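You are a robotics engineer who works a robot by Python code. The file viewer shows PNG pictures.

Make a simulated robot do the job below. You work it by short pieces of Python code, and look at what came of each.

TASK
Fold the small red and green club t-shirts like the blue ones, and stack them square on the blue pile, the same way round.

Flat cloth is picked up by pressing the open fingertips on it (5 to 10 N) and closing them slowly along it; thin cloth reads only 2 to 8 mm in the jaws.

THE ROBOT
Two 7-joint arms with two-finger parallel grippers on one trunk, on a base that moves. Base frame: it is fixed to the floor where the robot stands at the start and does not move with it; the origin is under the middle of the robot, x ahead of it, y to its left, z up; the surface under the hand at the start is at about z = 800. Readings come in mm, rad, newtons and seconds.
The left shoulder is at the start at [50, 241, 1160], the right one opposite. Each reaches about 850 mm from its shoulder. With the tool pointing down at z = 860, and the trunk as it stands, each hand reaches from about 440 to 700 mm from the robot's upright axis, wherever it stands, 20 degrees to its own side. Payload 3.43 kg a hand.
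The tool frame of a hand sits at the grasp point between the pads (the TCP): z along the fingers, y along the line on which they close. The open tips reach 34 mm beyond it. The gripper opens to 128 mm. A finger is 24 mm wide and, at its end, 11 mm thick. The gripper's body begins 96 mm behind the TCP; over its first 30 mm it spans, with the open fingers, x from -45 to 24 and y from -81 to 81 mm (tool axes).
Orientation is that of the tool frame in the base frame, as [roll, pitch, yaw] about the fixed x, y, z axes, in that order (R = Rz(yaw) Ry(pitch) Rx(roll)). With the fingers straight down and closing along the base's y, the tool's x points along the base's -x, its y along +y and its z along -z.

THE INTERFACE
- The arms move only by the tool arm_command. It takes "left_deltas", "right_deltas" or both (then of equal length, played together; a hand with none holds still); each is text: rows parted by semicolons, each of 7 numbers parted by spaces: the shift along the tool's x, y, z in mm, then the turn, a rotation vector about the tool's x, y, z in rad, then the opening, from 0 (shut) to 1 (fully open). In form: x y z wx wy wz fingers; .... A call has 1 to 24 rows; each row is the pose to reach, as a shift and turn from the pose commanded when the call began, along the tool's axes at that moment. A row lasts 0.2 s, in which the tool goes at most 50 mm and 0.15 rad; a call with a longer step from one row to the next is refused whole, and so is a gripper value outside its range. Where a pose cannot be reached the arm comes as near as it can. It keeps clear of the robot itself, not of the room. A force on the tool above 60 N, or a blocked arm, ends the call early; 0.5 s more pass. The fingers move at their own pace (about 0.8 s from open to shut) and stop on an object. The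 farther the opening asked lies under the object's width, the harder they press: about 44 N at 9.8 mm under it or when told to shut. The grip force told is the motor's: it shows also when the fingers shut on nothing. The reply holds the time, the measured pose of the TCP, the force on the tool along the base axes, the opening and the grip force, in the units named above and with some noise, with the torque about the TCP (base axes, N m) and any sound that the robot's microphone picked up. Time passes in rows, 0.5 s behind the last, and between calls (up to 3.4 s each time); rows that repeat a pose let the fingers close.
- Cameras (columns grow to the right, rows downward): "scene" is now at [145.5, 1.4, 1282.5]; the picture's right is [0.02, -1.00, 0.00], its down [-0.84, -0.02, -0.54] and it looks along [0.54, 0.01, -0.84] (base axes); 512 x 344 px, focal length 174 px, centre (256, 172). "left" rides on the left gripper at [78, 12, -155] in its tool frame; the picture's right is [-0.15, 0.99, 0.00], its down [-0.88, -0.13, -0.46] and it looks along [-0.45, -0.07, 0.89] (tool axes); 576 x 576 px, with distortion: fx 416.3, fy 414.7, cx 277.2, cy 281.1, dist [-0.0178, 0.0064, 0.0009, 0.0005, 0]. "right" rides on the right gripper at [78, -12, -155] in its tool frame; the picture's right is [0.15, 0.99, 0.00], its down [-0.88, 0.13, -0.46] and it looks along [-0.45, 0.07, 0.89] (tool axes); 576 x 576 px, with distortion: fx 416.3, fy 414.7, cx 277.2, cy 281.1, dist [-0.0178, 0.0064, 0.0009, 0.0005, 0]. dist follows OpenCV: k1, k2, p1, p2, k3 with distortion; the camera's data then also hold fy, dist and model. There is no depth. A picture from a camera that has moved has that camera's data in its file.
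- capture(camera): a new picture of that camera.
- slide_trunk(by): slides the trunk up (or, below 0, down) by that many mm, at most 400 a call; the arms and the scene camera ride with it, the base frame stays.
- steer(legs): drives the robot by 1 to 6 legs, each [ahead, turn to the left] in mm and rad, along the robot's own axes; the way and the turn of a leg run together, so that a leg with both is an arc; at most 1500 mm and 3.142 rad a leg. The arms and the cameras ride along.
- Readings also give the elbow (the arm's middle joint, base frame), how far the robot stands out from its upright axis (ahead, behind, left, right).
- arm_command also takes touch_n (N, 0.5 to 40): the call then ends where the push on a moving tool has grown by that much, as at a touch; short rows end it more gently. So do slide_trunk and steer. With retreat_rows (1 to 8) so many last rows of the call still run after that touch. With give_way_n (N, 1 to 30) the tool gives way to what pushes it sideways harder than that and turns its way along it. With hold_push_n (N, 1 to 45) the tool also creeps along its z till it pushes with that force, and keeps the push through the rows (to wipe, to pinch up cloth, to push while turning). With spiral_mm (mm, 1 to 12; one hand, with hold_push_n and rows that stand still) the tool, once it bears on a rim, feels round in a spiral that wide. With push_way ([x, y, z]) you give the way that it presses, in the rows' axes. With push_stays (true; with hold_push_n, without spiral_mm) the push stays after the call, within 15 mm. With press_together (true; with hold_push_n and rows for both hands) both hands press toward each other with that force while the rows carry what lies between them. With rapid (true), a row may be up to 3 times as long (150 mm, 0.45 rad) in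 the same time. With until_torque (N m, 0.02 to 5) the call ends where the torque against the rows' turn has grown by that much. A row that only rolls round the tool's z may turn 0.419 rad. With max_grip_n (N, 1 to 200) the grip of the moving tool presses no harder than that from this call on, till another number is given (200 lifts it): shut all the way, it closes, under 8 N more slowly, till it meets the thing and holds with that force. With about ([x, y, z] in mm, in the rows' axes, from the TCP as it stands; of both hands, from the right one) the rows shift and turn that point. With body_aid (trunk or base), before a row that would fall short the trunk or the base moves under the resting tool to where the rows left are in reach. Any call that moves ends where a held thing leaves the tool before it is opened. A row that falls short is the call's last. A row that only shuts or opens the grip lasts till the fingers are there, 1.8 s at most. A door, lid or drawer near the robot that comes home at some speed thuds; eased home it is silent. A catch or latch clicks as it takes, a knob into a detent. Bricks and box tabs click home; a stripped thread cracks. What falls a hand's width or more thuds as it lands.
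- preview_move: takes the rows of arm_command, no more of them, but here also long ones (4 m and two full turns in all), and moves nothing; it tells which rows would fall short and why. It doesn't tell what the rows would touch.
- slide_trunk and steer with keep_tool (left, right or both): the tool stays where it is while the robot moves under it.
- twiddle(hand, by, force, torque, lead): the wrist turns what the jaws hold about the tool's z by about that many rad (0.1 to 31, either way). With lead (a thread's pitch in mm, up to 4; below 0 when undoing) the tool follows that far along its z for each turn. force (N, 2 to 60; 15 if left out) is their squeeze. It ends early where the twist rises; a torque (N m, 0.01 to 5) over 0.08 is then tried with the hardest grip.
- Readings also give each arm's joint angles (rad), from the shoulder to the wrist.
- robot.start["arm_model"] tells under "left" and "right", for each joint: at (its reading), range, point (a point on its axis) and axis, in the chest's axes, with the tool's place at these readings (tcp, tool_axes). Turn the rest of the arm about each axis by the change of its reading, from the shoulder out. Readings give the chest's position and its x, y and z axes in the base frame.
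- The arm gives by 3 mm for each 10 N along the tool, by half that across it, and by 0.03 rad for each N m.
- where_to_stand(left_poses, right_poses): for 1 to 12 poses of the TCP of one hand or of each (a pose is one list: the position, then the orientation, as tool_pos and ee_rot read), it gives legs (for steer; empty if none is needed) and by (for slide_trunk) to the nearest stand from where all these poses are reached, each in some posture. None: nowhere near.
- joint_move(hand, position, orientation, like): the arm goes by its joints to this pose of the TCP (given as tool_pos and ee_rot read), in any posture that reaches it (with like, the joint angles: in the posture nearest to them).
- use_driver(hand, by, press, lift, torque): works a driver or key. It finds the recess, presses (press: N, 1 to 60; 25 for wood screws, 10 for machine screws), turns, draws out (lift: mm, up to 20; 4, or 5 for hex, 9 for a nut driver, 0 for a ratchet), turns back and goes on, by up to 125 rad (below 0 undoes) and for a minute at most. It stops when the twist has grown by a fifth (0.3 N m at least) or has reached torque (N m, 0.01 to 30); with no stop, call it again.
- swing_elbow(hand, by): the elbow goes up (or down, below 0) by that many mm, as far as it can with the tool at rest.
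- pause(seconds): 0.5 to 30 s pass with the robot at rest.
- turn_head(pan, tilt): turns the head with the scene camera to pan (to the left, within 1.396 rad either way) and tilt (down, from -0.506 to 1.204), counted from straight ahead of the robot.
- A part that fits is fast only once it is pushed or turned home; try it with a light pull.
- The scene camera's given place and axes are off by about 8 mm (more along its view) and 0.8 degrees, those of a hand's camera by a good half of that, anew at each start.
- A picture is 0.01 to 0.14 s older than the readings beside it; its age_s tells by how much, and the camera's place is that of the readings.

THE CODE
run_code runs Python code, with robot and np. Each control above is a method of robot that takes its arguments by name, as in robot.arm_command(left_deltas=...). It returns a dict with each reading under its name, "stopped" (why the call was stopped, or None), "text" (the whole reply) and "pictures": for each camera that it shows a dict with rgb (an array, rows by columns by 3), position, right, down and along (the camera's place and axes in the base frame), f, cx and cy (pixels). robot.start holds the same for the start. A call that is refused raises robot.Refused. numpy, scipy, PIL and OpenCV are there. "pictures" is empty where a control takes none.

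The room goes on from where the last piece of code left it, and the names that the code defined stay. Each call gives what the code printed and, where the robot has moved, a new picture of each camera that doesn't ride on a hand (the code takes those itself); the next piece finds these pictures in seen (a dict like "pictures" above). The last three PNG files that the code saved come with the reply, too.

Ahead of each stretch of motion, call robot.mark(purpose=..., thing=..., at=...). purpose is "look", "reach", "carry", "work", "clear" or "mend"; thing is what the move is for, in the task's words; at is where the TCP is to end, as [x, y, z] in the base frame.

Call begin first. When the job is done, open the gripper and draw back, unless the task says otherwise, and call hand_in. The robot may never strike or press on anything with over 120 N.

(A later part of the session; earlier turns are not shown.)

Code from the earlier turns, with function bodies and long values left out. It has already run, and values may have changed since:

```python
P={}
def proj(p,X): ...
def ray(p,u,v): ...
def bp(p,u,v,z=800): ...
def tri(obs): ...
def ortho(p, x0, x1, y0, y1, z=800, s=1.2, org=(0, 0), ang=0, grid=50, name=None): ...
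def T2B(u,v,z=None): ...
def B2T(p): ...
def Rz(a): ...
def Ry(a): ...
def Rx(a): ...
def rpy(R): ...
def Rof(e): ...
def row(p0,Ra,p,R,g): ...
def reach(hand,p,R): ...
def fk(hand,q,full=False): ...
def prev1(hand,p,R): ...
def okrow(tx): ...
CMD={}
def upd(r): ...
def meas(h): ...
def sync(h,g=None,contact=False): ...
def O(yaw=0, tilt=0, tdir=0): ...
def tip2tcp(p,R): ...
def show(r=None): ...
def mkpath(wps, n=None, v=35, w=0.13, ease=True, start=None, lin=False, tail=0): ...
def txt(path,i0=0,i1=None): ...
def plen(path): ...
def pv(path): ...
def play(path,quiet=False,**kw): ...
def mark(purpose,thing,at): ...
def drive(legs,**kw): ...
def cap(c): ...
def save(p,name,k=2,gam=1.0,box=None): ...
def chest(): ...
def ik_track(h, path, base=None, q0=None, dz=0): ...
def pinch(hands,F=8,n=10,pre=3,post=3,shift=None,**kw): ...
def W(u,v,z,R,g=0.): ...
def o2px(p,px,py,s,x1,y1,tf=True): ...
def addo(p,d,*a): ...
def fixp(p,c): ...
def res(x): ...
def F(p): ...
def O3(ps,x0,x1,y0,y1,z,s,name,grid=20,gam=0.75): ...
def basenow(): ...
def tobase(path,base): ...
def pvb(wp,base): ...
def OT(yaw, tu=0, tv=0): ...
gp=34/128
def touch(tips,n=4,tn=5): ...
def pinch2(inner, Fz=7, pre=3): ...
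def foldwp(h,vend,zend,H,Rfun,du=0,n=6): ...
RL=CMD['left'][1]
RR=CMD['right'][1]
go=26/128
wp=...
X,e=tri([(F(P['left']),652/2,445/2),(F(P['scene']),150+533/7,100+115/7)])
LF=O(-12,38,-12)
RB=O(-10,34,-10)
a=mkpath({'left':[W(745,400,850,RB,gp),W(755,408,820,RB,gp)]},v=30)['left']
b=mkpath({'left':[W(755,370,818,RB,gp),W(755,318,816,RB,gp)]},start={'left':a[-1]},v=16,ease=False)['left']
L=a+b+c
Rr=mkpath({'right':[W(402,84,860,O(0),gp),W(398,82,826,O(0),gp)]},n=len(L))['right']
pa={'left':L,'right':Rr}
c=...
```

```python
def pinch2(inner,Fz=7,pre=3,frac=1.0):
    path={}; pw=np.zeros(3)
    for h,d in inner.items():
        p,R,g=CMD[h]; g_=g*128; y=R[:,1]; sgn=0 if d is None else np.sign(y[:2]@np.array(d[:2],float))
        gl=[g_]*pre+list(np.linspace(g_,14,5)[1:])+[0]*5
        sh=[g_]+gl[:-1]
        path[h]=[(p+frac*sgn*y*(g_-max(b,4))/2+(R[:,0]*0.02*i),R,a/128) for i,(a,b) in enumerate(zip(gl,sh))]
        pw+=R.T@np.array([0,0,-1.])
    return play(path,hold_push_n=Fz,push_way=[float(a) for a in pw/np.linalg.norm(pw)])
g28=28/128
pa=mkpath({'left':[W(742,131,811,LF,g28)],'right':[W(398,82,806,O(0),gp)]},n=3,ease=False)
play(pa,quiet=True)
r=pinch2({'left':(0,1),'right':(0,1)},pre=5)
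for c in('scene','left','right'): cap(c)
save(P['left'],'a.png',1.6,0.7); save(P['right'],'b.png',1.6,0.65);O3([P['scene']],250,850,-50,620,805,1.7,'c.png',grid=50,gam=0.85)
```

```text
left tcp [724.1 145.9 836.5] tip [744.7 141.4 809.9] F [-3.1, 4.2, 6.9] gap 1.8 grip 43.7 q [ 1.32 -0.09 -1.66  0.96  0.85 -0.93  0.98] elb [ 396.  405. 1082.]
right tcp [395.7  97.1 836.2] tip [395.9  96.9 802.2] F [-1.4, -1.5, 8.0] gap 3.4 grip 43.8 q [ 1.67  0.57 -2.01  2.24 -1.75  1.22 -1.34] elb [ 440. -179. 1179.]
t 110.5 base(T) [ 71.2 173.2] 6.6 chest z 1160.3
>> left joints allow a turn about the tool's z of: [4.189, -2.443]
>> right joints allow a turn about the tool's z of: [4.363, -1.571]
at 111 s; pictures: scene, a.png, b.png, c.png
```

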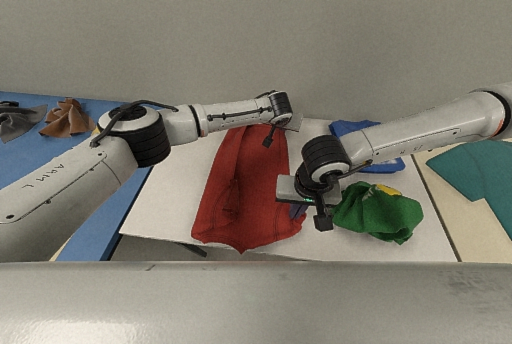

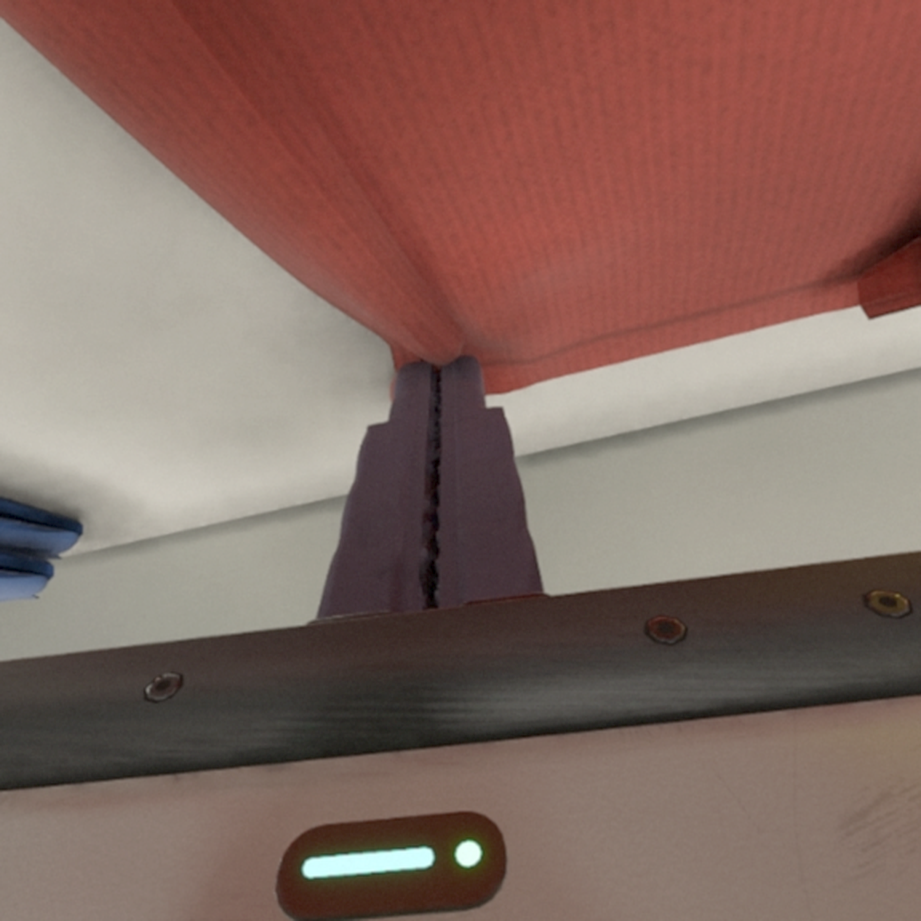

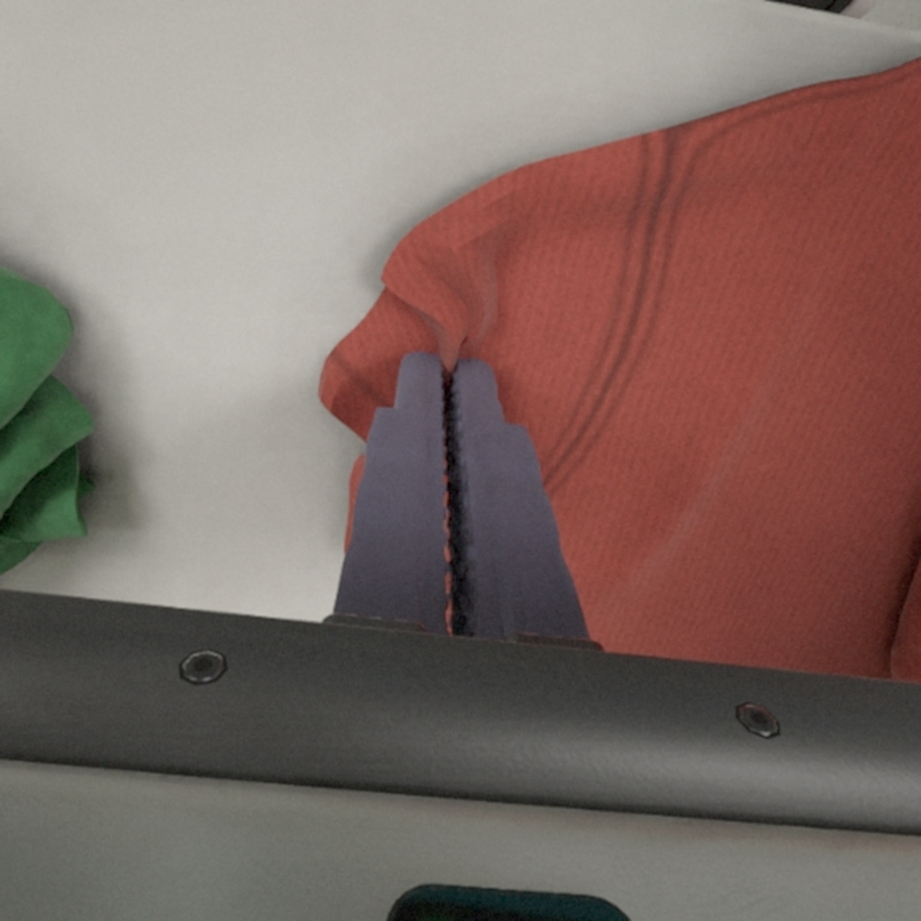

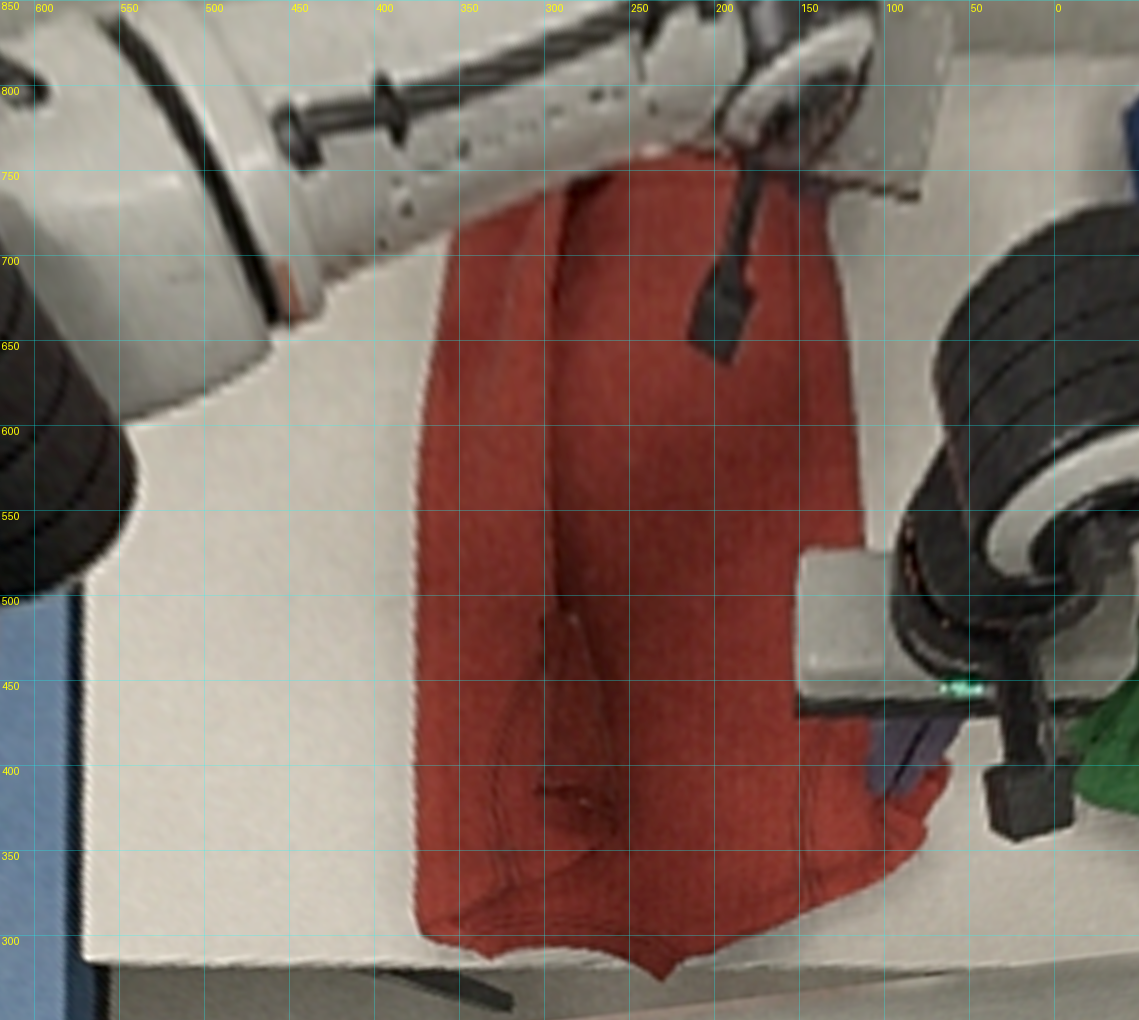

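```python
for tv in(-10,0,10,18):
    wp={'right':foldwp('right',272,823,88,lambda f:OT(0,0,tv*f)),'left':foldwp('left',229,820,38,lambda f:Rx(-40*f)@LF)}
    pa=mkpath(wp,n=18)
    if pv(pa): break
else: pa=None
if pa:
    mark('work','red club t-shirt: fold the right side',wp['right'][-1][0])
    play(pa)
    for c in('scene','left','right'): cap(c)
    save(P['left'],'a.png',1.6,0.7); save(P['right'],'b.png',1.6,0.65); O3([P['scene']],250,850,-50,620,805,1.7,'c.png',grid=50,gam=0.85)
```

```text
18 rows: every row is in reach
left tcp [724.9 251.8 838.1] tip [745.2 231.2 820.3] F [-1.3, 4.4, 3.8] gap 1.6 grip 43.9 q [ 1.08  0.42 -1.38  1.19  1.49 -0.39  0.45] elb [ 338.  557. 1025.]
right tcp [395.4 278.  856.6] tip [395.3 272.2 823.1] F [0.3, 0.3, 0.7] gap 3.4 grip 44.5 q [ 1.66 -0.14 -1.88  1.59 -1.44  1.41 -1.33] elb [ 448.   37. 1183.]
t 114.6 base(T) [ 71.2 173.1] 6.6 chest z 1160.8
>> left joints allow a turn about the tool's z of: [3.491, -2.618]
>> right joints allow a turn about the tool's z of: [4.363, -1.571]
at 115 s; pictures: scene, a.png, b.png, c.png
```

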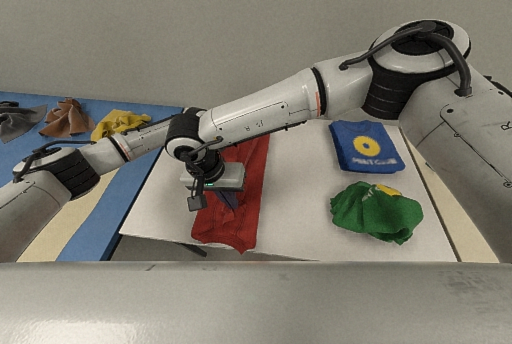

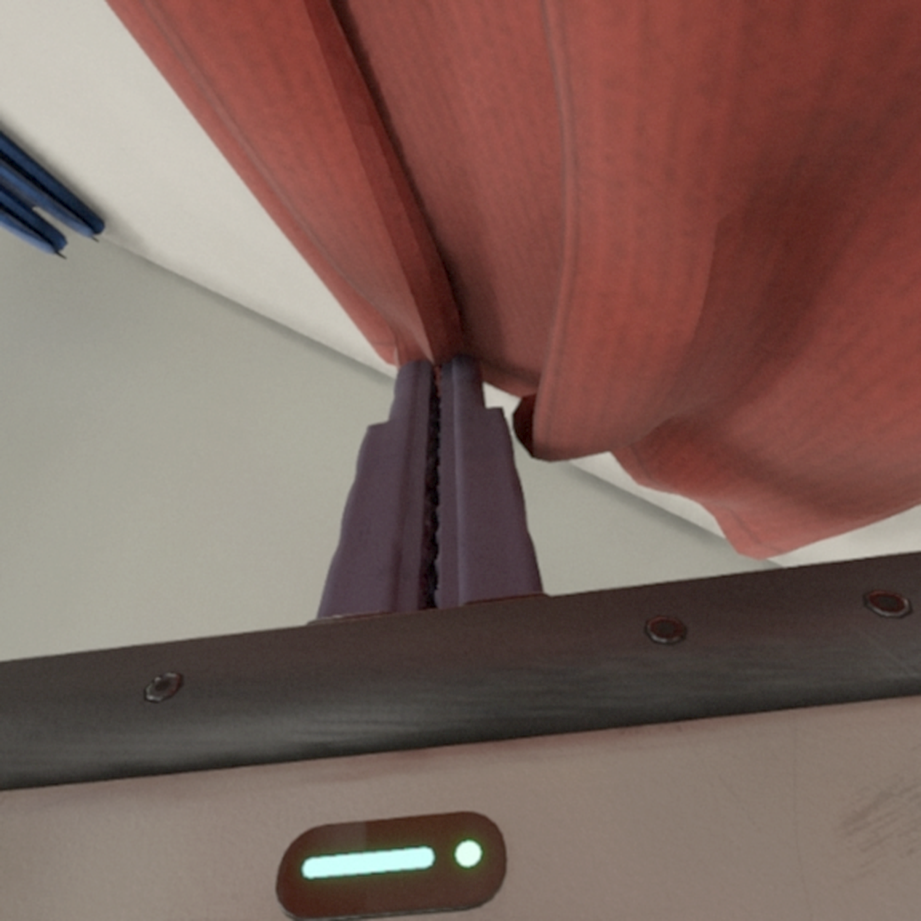

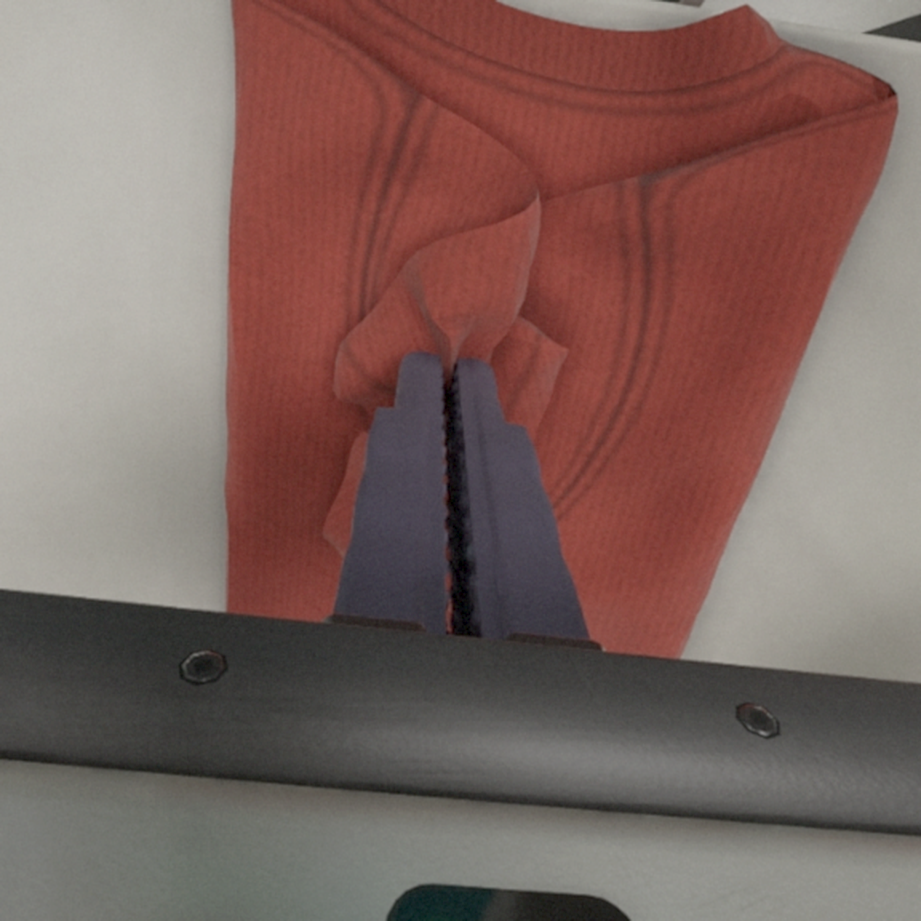

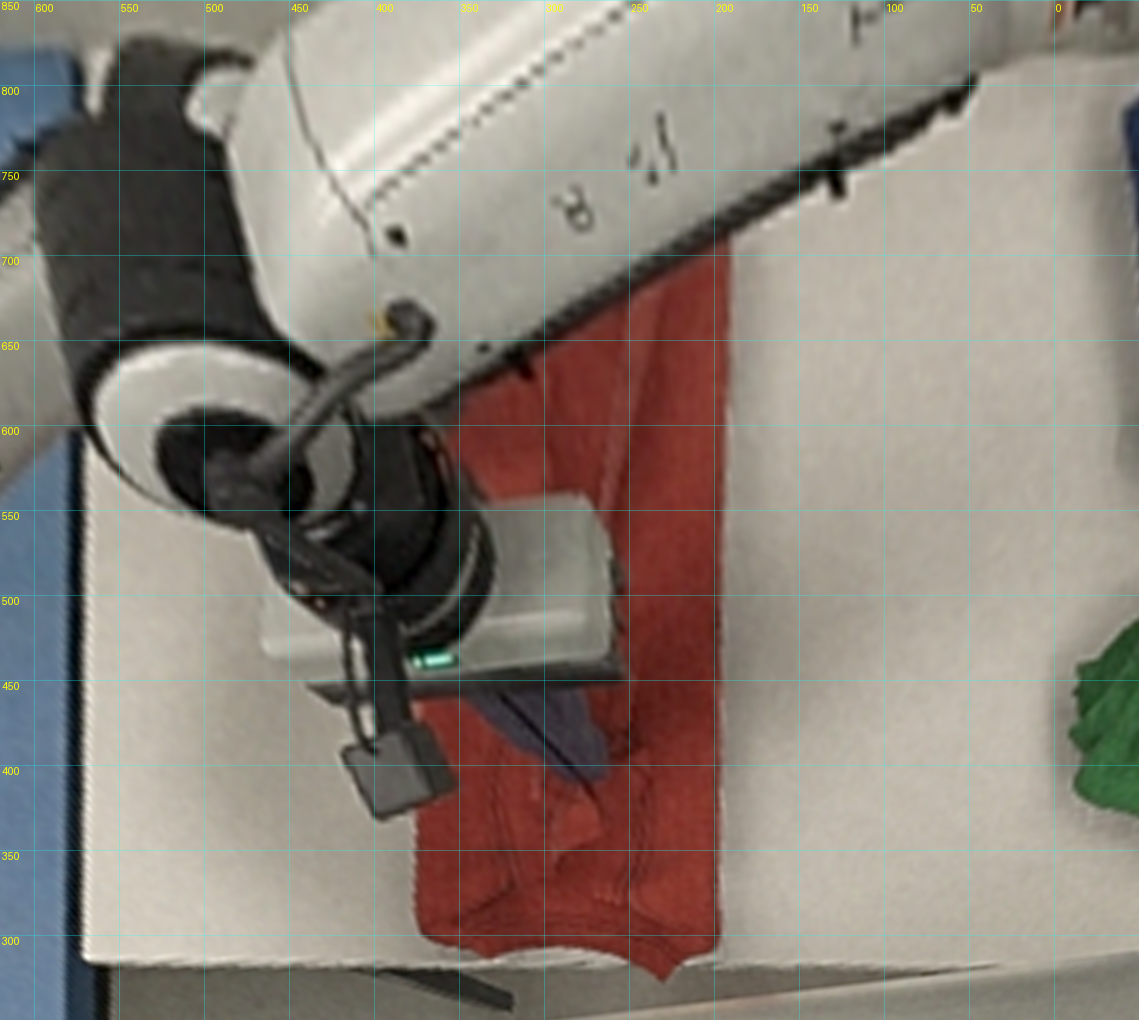

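```python
RL=CMD['left'][1]; RR=CMD['right'][1]; go=24/128
a={'right':[W(395,267,822,RR),W(395,262,820,RR)]+[W(395,263,821,RR,go),W(395,264,822,RR,go),W(395,266,823,RR,go)],
   'left':[W(745,230,819,RL),W(745,230,818,RL)]+[W(745,231,820,RL,go),W(745,233,823,RL,go),W(745,235,825,RL,go)]}
b=mkpath({'right':[W(395,285,850,RR,go),W(385,250,905,OT(-20,0,5),0.4),W(400,175,965,OT(-45,0,10),0.5)],
          'left':[W(728,258,850,RL,go),W(670,320,905,O(-15,22,-25),0.5),W(580,400,965,OT(-20,0,-10),0.9)]},start={h:a[h][-1] for h in a},v=38)
pa={h:a[h]+b[h] for h in a}
if pv(pa):
    mark('clear','red club t-shirt',pa['left'][-1][0])
    play(pa)
    for c in('scene','left','right'): cap(c)
    O3([P['scene']],250,850,-50,620,805,1.7,'a.png',grid=50,gam=0.85)
    O3([P['left']],400,840,80,520,807,2.5,'b.png',grid=20,gam=0.7);O3([P['right']],240,600,100,460,807,3,'c.png',grid=20,gam=0.6)
```

```text
18 rows: every row is in reach
left tcp [ 579.5  406.4 1000. ] tip [579.3 400.5 966.5] F [-1.1, 2.3, 0.5] gap 114.8 grip 0.1 q [ 1.66  0.63 -1.48  1.4   1.76 -1.62  0.33] elb [ 336.  614. 1186.]
right tcp [400.1 168.3 998. ] tip [399.9 174.5 964.6] F [0.1, 0.6, -1.5] gap 64.4 grip 0.0 q [ 1.91  0.55 -1.66  2.18 -1.31  1.3  -0.62] elb [ 429. -173. 1251.]
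t 118.8 base(T) [ 71.2 173.1] 6.6 chest z 1162.1
>> left joints allow a turn about the tool's z of: [3.316, -2.618]
>> right joints allow a turn about the tool's z of: [4.538, -2.443]
at 119 s; pictures: scene, a.png, b.png, c.png
```

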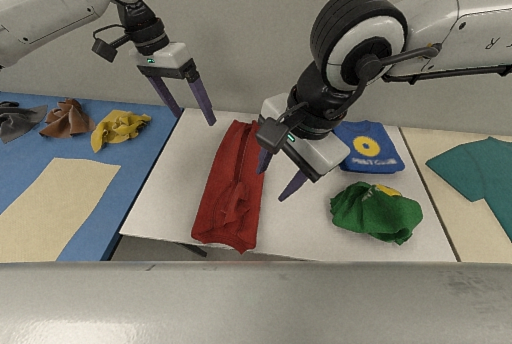

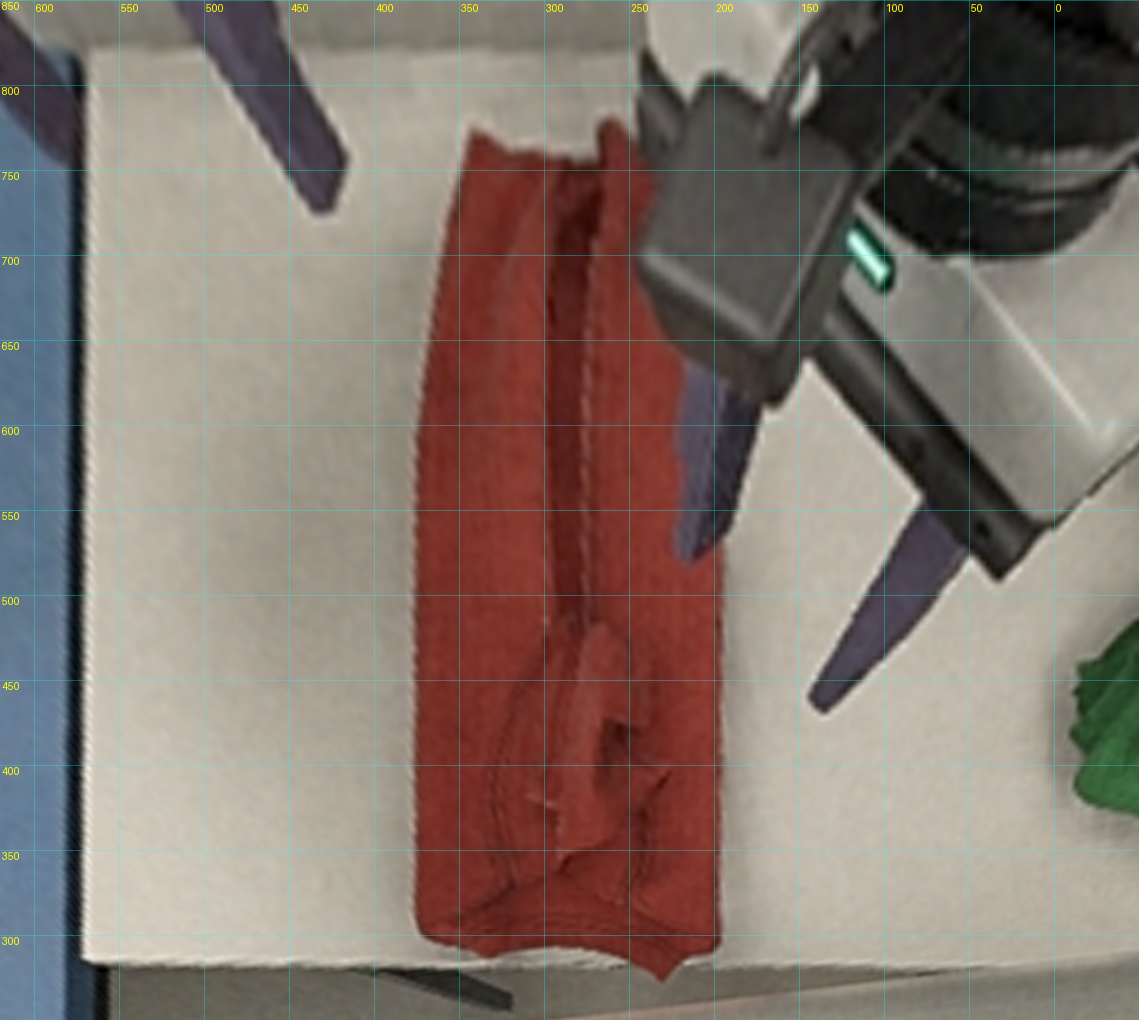

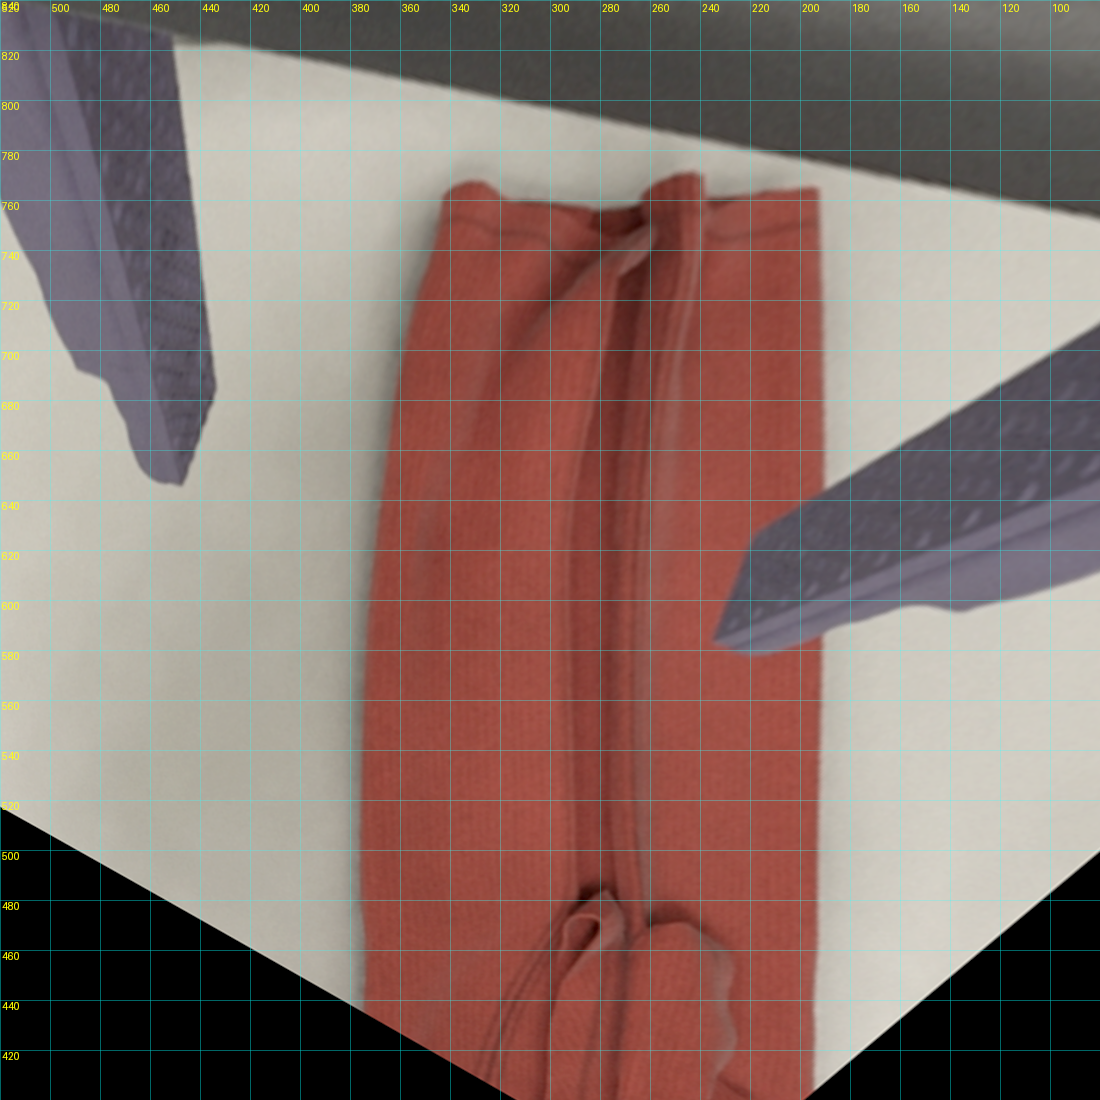

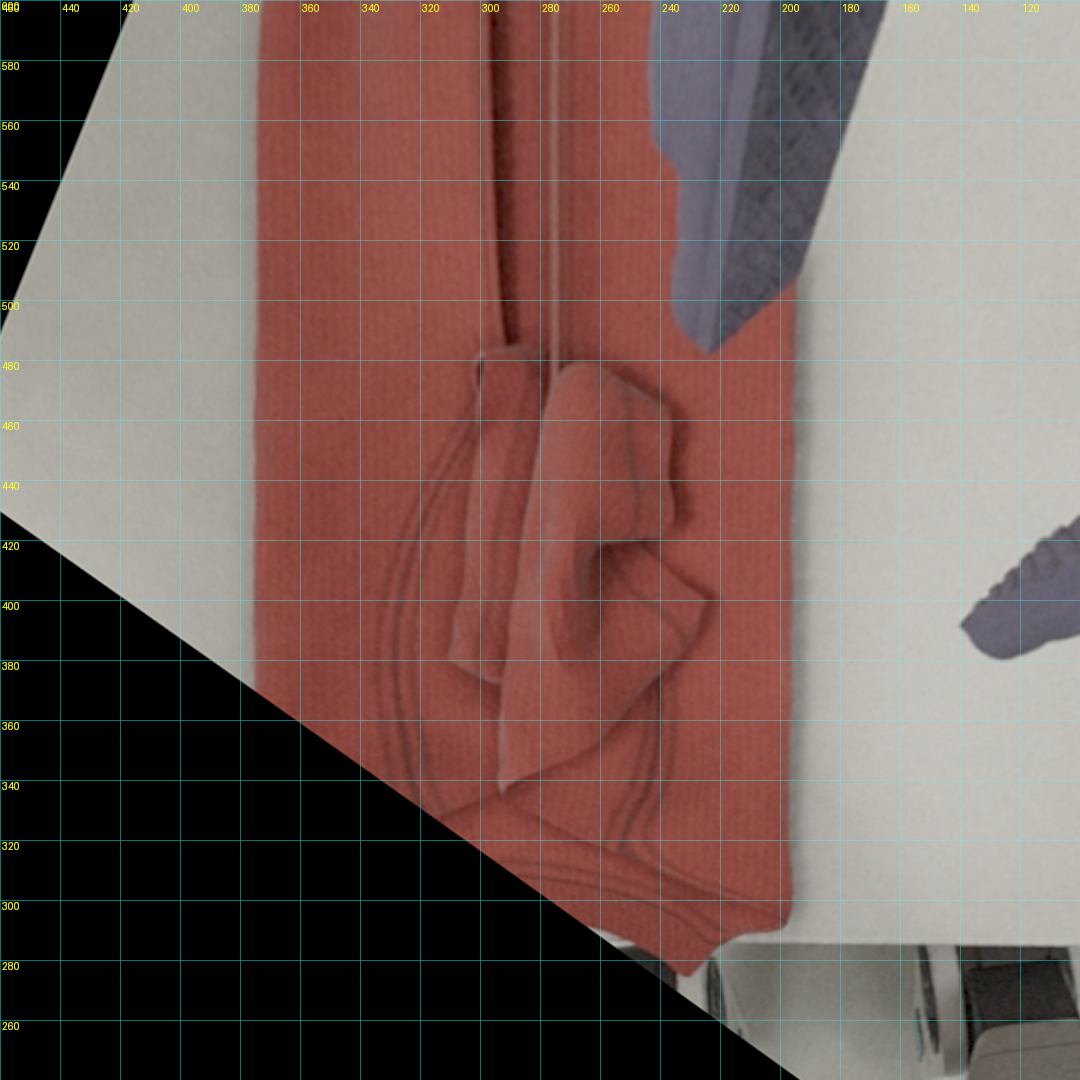

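```python
RS=O(0,22); g93=92/128
mark('mend','red club t-shirt: spread the hem end',tip2tcp([744,281,812],RS))
wp={'left':[W(700,310,890,O(0,18),g93),W(744,280,842,RS,g93)]}
pa=mkpath(wp,v=38)
if pv(pa):
    play(pa,quiet=True); cap('left'); save(P['left'],'a.png',1.6,0.7)
    pa=mkpath({'left':[W(744,280,812,RS,g93)]},n=4); play(pa,quiet=True)
    p,R,g=CMD['left']; gl=[92]*4+[100,108,116,124,124,124]; sh=[92]+gl[:-1]
    pa={'left':[(p+np.array([0.02*i,(b-92)/2,0]),R,a/128) for i,(a,b) in enumerate(zip(gl,sh))]}
    r=play(pa,hold_push_n=5,push_way=[float(a) for a in R.T@np.array([0,0,-1.])])
    for c in('scene','left'): cap(c)
    save(P['left'],'b.png',1.6,0.7); O3([P['left']],600,820,150,420,807,4,'c.png',grid=20,gam=0.7)
```

```text
9 rows: every row is in reach
left tcp [730.2 297.6 840.6] tip [742.8 297.8 809. ] F [-1.1, 1.8, 3.6] gap 123.6 grip 0.0 q [ 1.44  0.09 -1.69  0.88  1.29 -1.1   0.76] elb [ 400.  464. 1116.]
right tcp [399.8 168.5 998.1] tip [399.7 174.7 964.7] F [-0.8, 0.9, -0.8] gap 64.4 grip 0.0 q [ 1.92  0.55 -1.66  2.18 -1.3   1.3  -0.62] elb [ 428. -173. 1252.]
t 124.7 base(T) [ 71.2 173.1] 6.6 chest z 1159.4
>> left joints allow a turn about the tool's z of: [3.665, -2.269]
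at 125 s; pictures: scene, a.png, b.png, c.png
```

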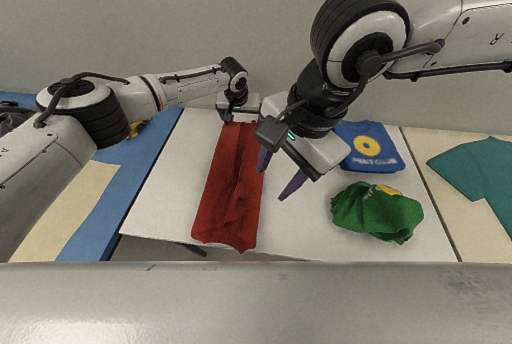

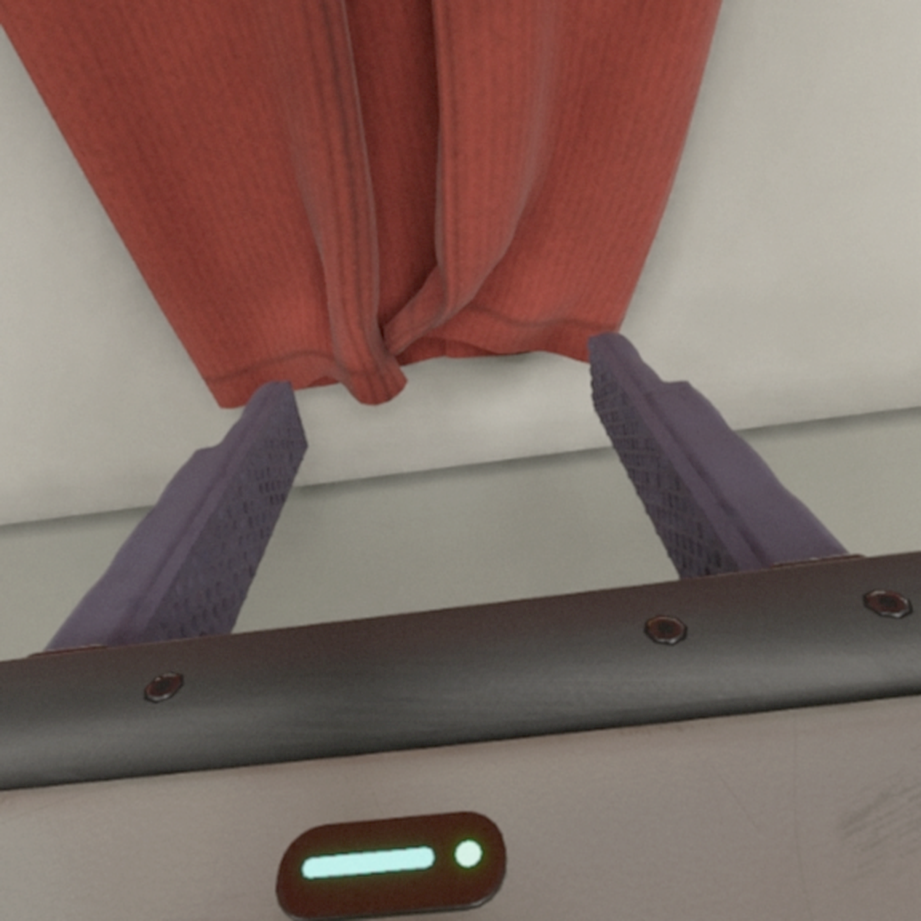

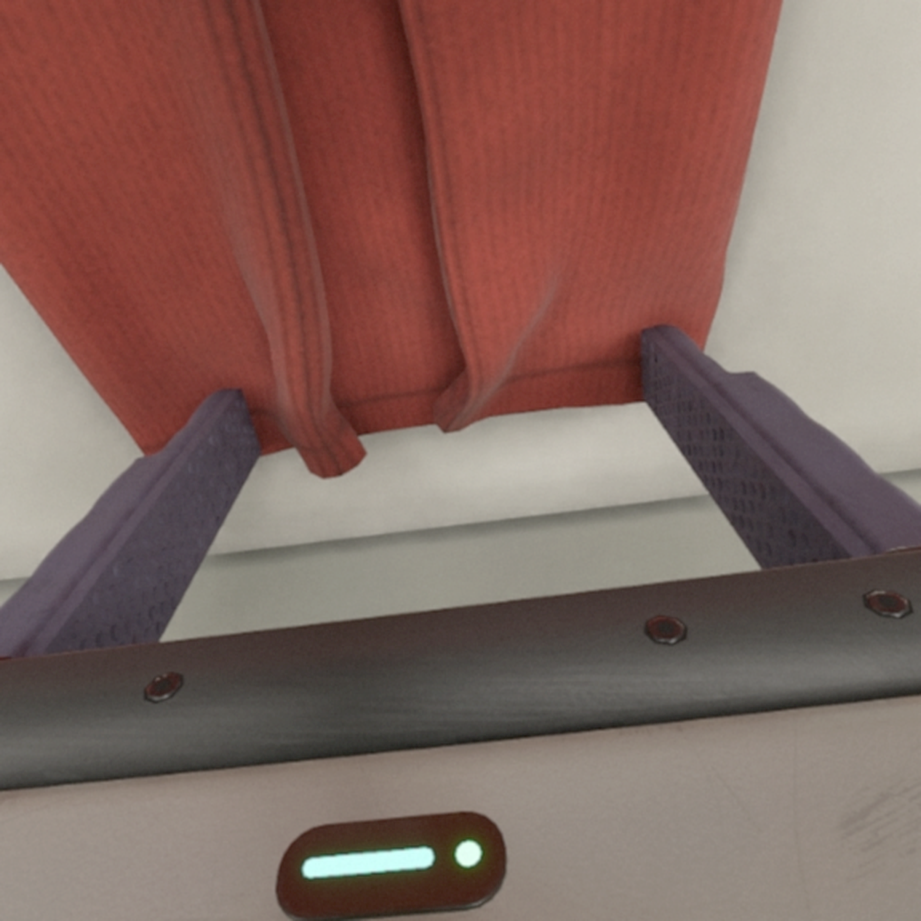

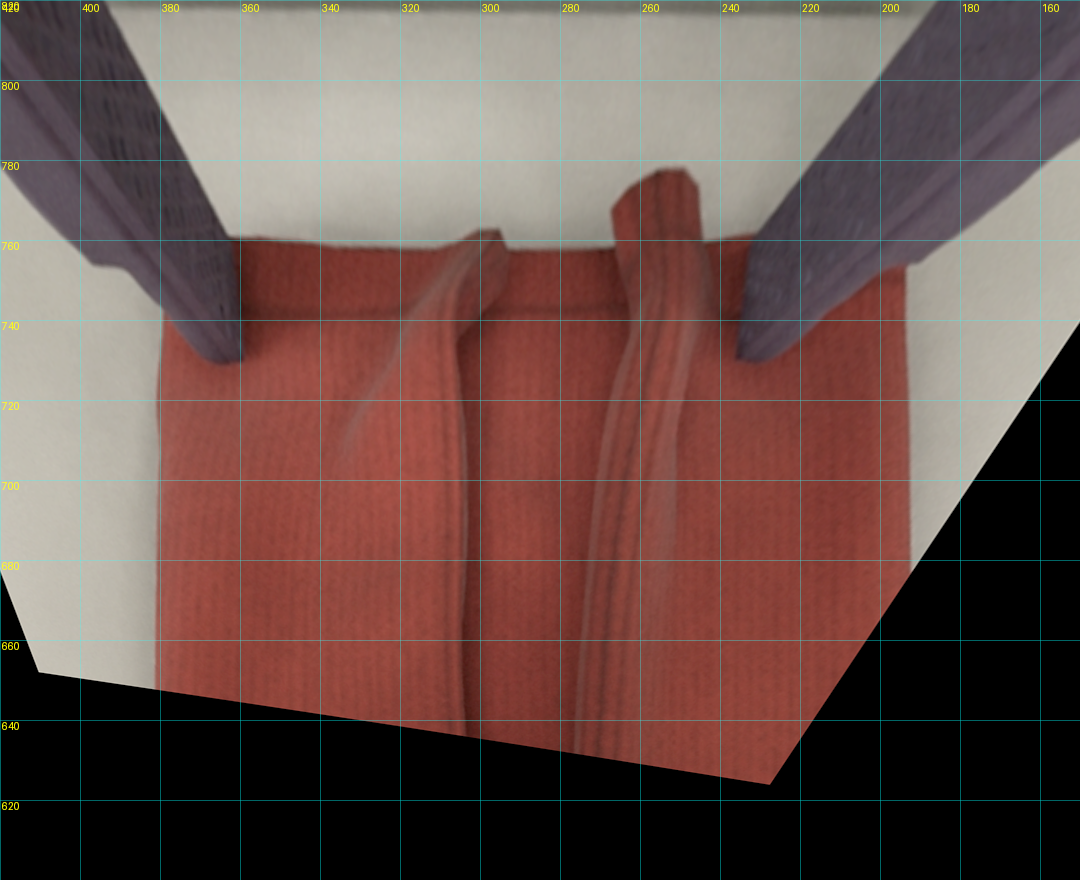

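```python
g=CMD['left'][2]; RLh=OT(-90,0,-15); RRh=OT(-90,0,15)
a=mkpath({'left':[W(744,299,820,RS,g),W(748,328,821,RS,g),W(745,340,850,RS,g)]},v=12,ease=False)['left']
b=mkpath({'left':[W(620,365,925,OT(-30,8,-8),0.6),W(470,375,930,OT(-65,0,-12),0.4)]},start={'left':a[-1]},v=40)['left']
pa={'left':a+b}
if pv(pa):
    mark('reach','red club t-shirt, shoulder corners',tip2tcp([328,358,808],RLh))
    play(pa,quiet=True)
    drive([[-36,0]])
    wp={'left':[W(345,360,875,RLh,gp),W(328,358,835,RLh,gp)],'right':[W(335,208,880,OT(-85,0,15),gp),W(324,215,835,RRh,gp)]}
    pa=mkpath(wp,v=35)
    if pv(pa):
        play(pa)
        for c in('scene','left','right'): cap(c)
        save(P['left'],'a.png',1.6,0.7); save(P['right'],'b.png',1.6,0.65); O3([P['left'],P['right']],260,440,170,410,805,3.4,'c.png',grid=20,gam=0.7)
```

```text
19 rows: every row is in reach
left tcp [434.6 378.7 964. ] tip [434.4 371.6 930.7] F [-2.2, 1.6, 1.7] gap 52.4 grip 0.0 q [ 1.6   0.86 -1.5   1.94  1.75 -1.49 -0.18] elb [ 249.  661. 1168.]
right tcp [364.1 164.2 998.3] tip [364.  170.3 964.9] F [-1.0, 0.9, -0.6] gap 64.4 grip 0.0 q [ 1.92  0.55 -1.66  2.18 -1.3   1.3  -0.62] elb [ 393. -177. 1253.]
t 130.1 base(T) [ 37.3 170.6] 6.8 chest z 1160.3
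9 rows: every row is in reach
left tcp [329.2 366.8 867.4] tip [329.2 357.9 834.6] F [-2.2, 0.4, 1.2] gap 34.4 grip 0.0 q [ 1.37  1.07 -1.61  2.33  1.47 -1.24 -0.44] elb [ 192.  693. 1126.]
right tcp [323.6 206.4 867.9] tip [323.7 215.1 835. ] F [-0.8, -0.6, 0.3] gap 34.4 grip 0.0 q [ 1.7   0.36 -1.93  2.24 -1.8   1.02  0.48] elb [ 421. -121. 1193.]
t 132.9 base(T) [ 37.1 170.6] 6.8 chest z 1160.0
>> left joints allow a turn about the tool's z of: [2.443, -3.316]
>> right joints allow a turn about the tool's z of: [2.618, -3.491]
at 133 s; pictures: scene, a.png, b.png, c.png
```

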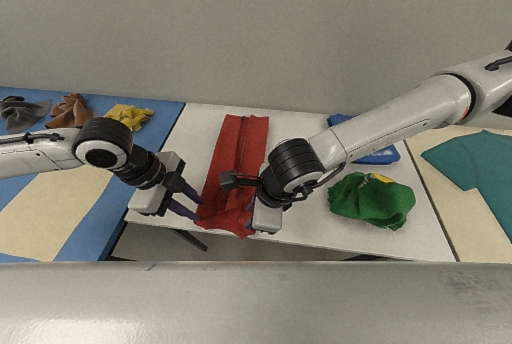

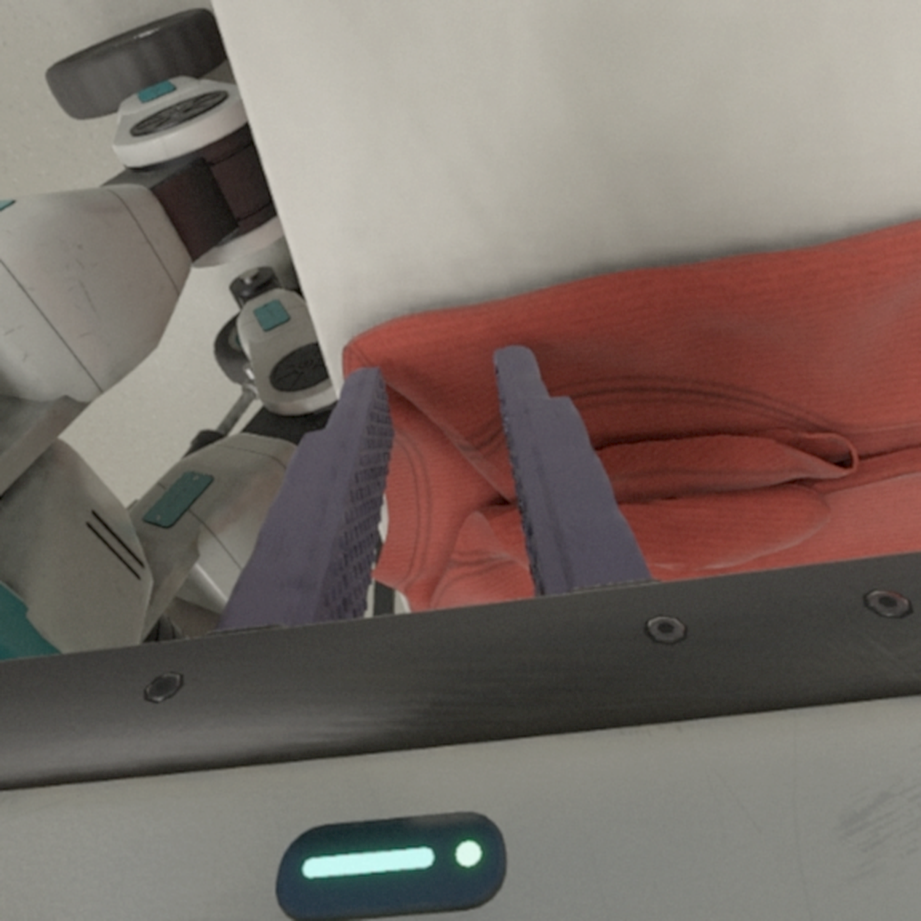

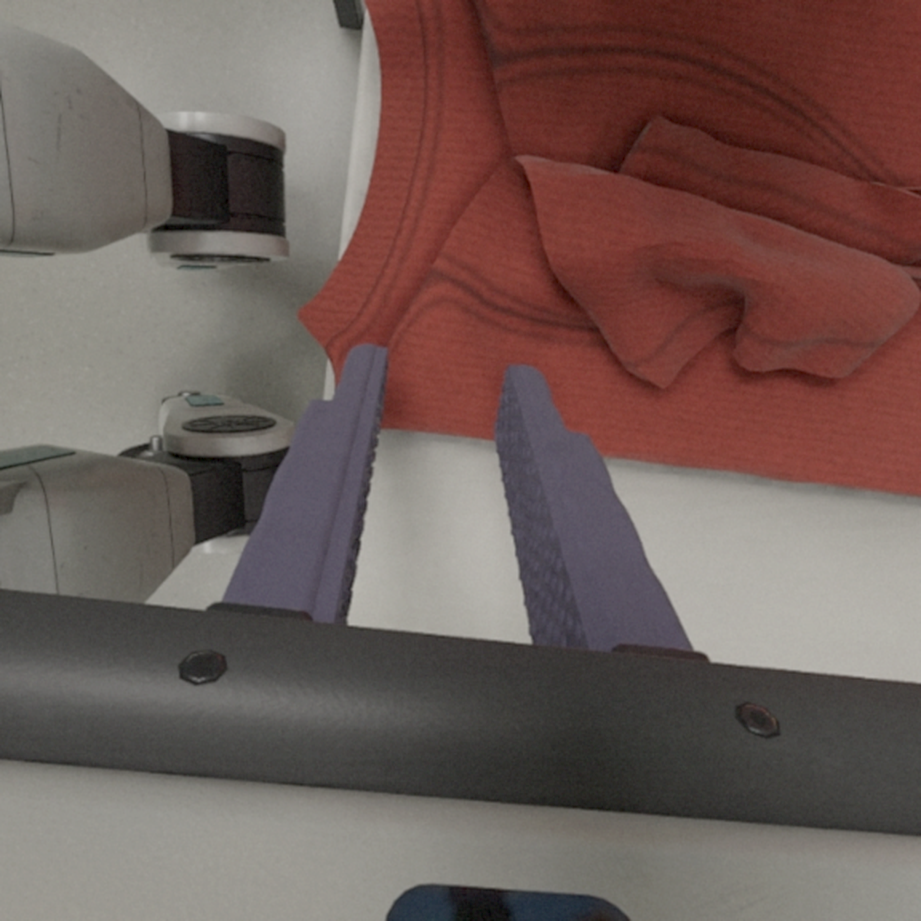

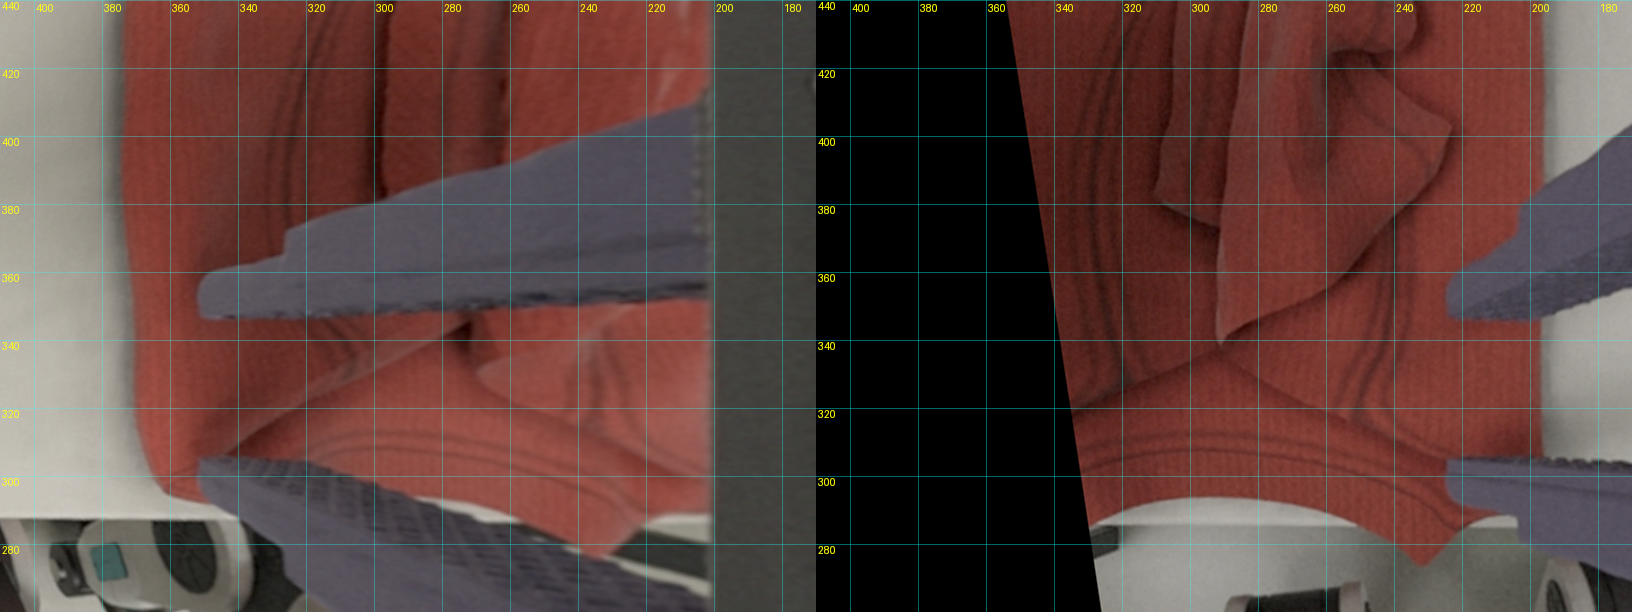

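```python
pa=mkpath({'left':[W(328,356,811,RLh,gp)],'right':[W(323,216,811,RRh,gp)]},n=4,ease=False)
play(pa,quiet=True)
r=pinch2({'left':(1,0),'right':(1,0)},pre=5,Fz=8)
for c in('scene','left','right'): cap(c)
save(P['left'],'a.png',1.6,0.7); save(P['right'],'b.png',1.6,0.65);O3([P['scene']],250,850,-50,620,805,1.7,'c.png',grid=50,gam=0.85)
```

```text
left tcp [343.  362.9 839.5] tip [343.1 353.9 806.7] F [-4.4, 3.4, 7.8] gap 2.0 grip 43.9 q [ 1.31  1.02 -1.64  2.25  1.4  -1.2  -0.47] elb [ 201.  686. 1113.]
right tcp [337.6 210.3 839.5] tip [337.5 219.  806.6] F [-3.0, 0.0, 9.5] gap 3.4 grip 44.1 q [ 1.64  0.35 -1.97  2.16 -1.84  0.98  0.42] elb [ 424. -118. 1173.]
t 137.9 base(T) [ 37.1 170.6] 6.8 chest z 1160.1
>> left joints allow a turn about the tool's z of: [2.443, -3.491]
>> right joints allow a turn about the tool's z of: [3.142, -4.014]
at 138 s; pictures: scene, a.png, b.png, c.png
```

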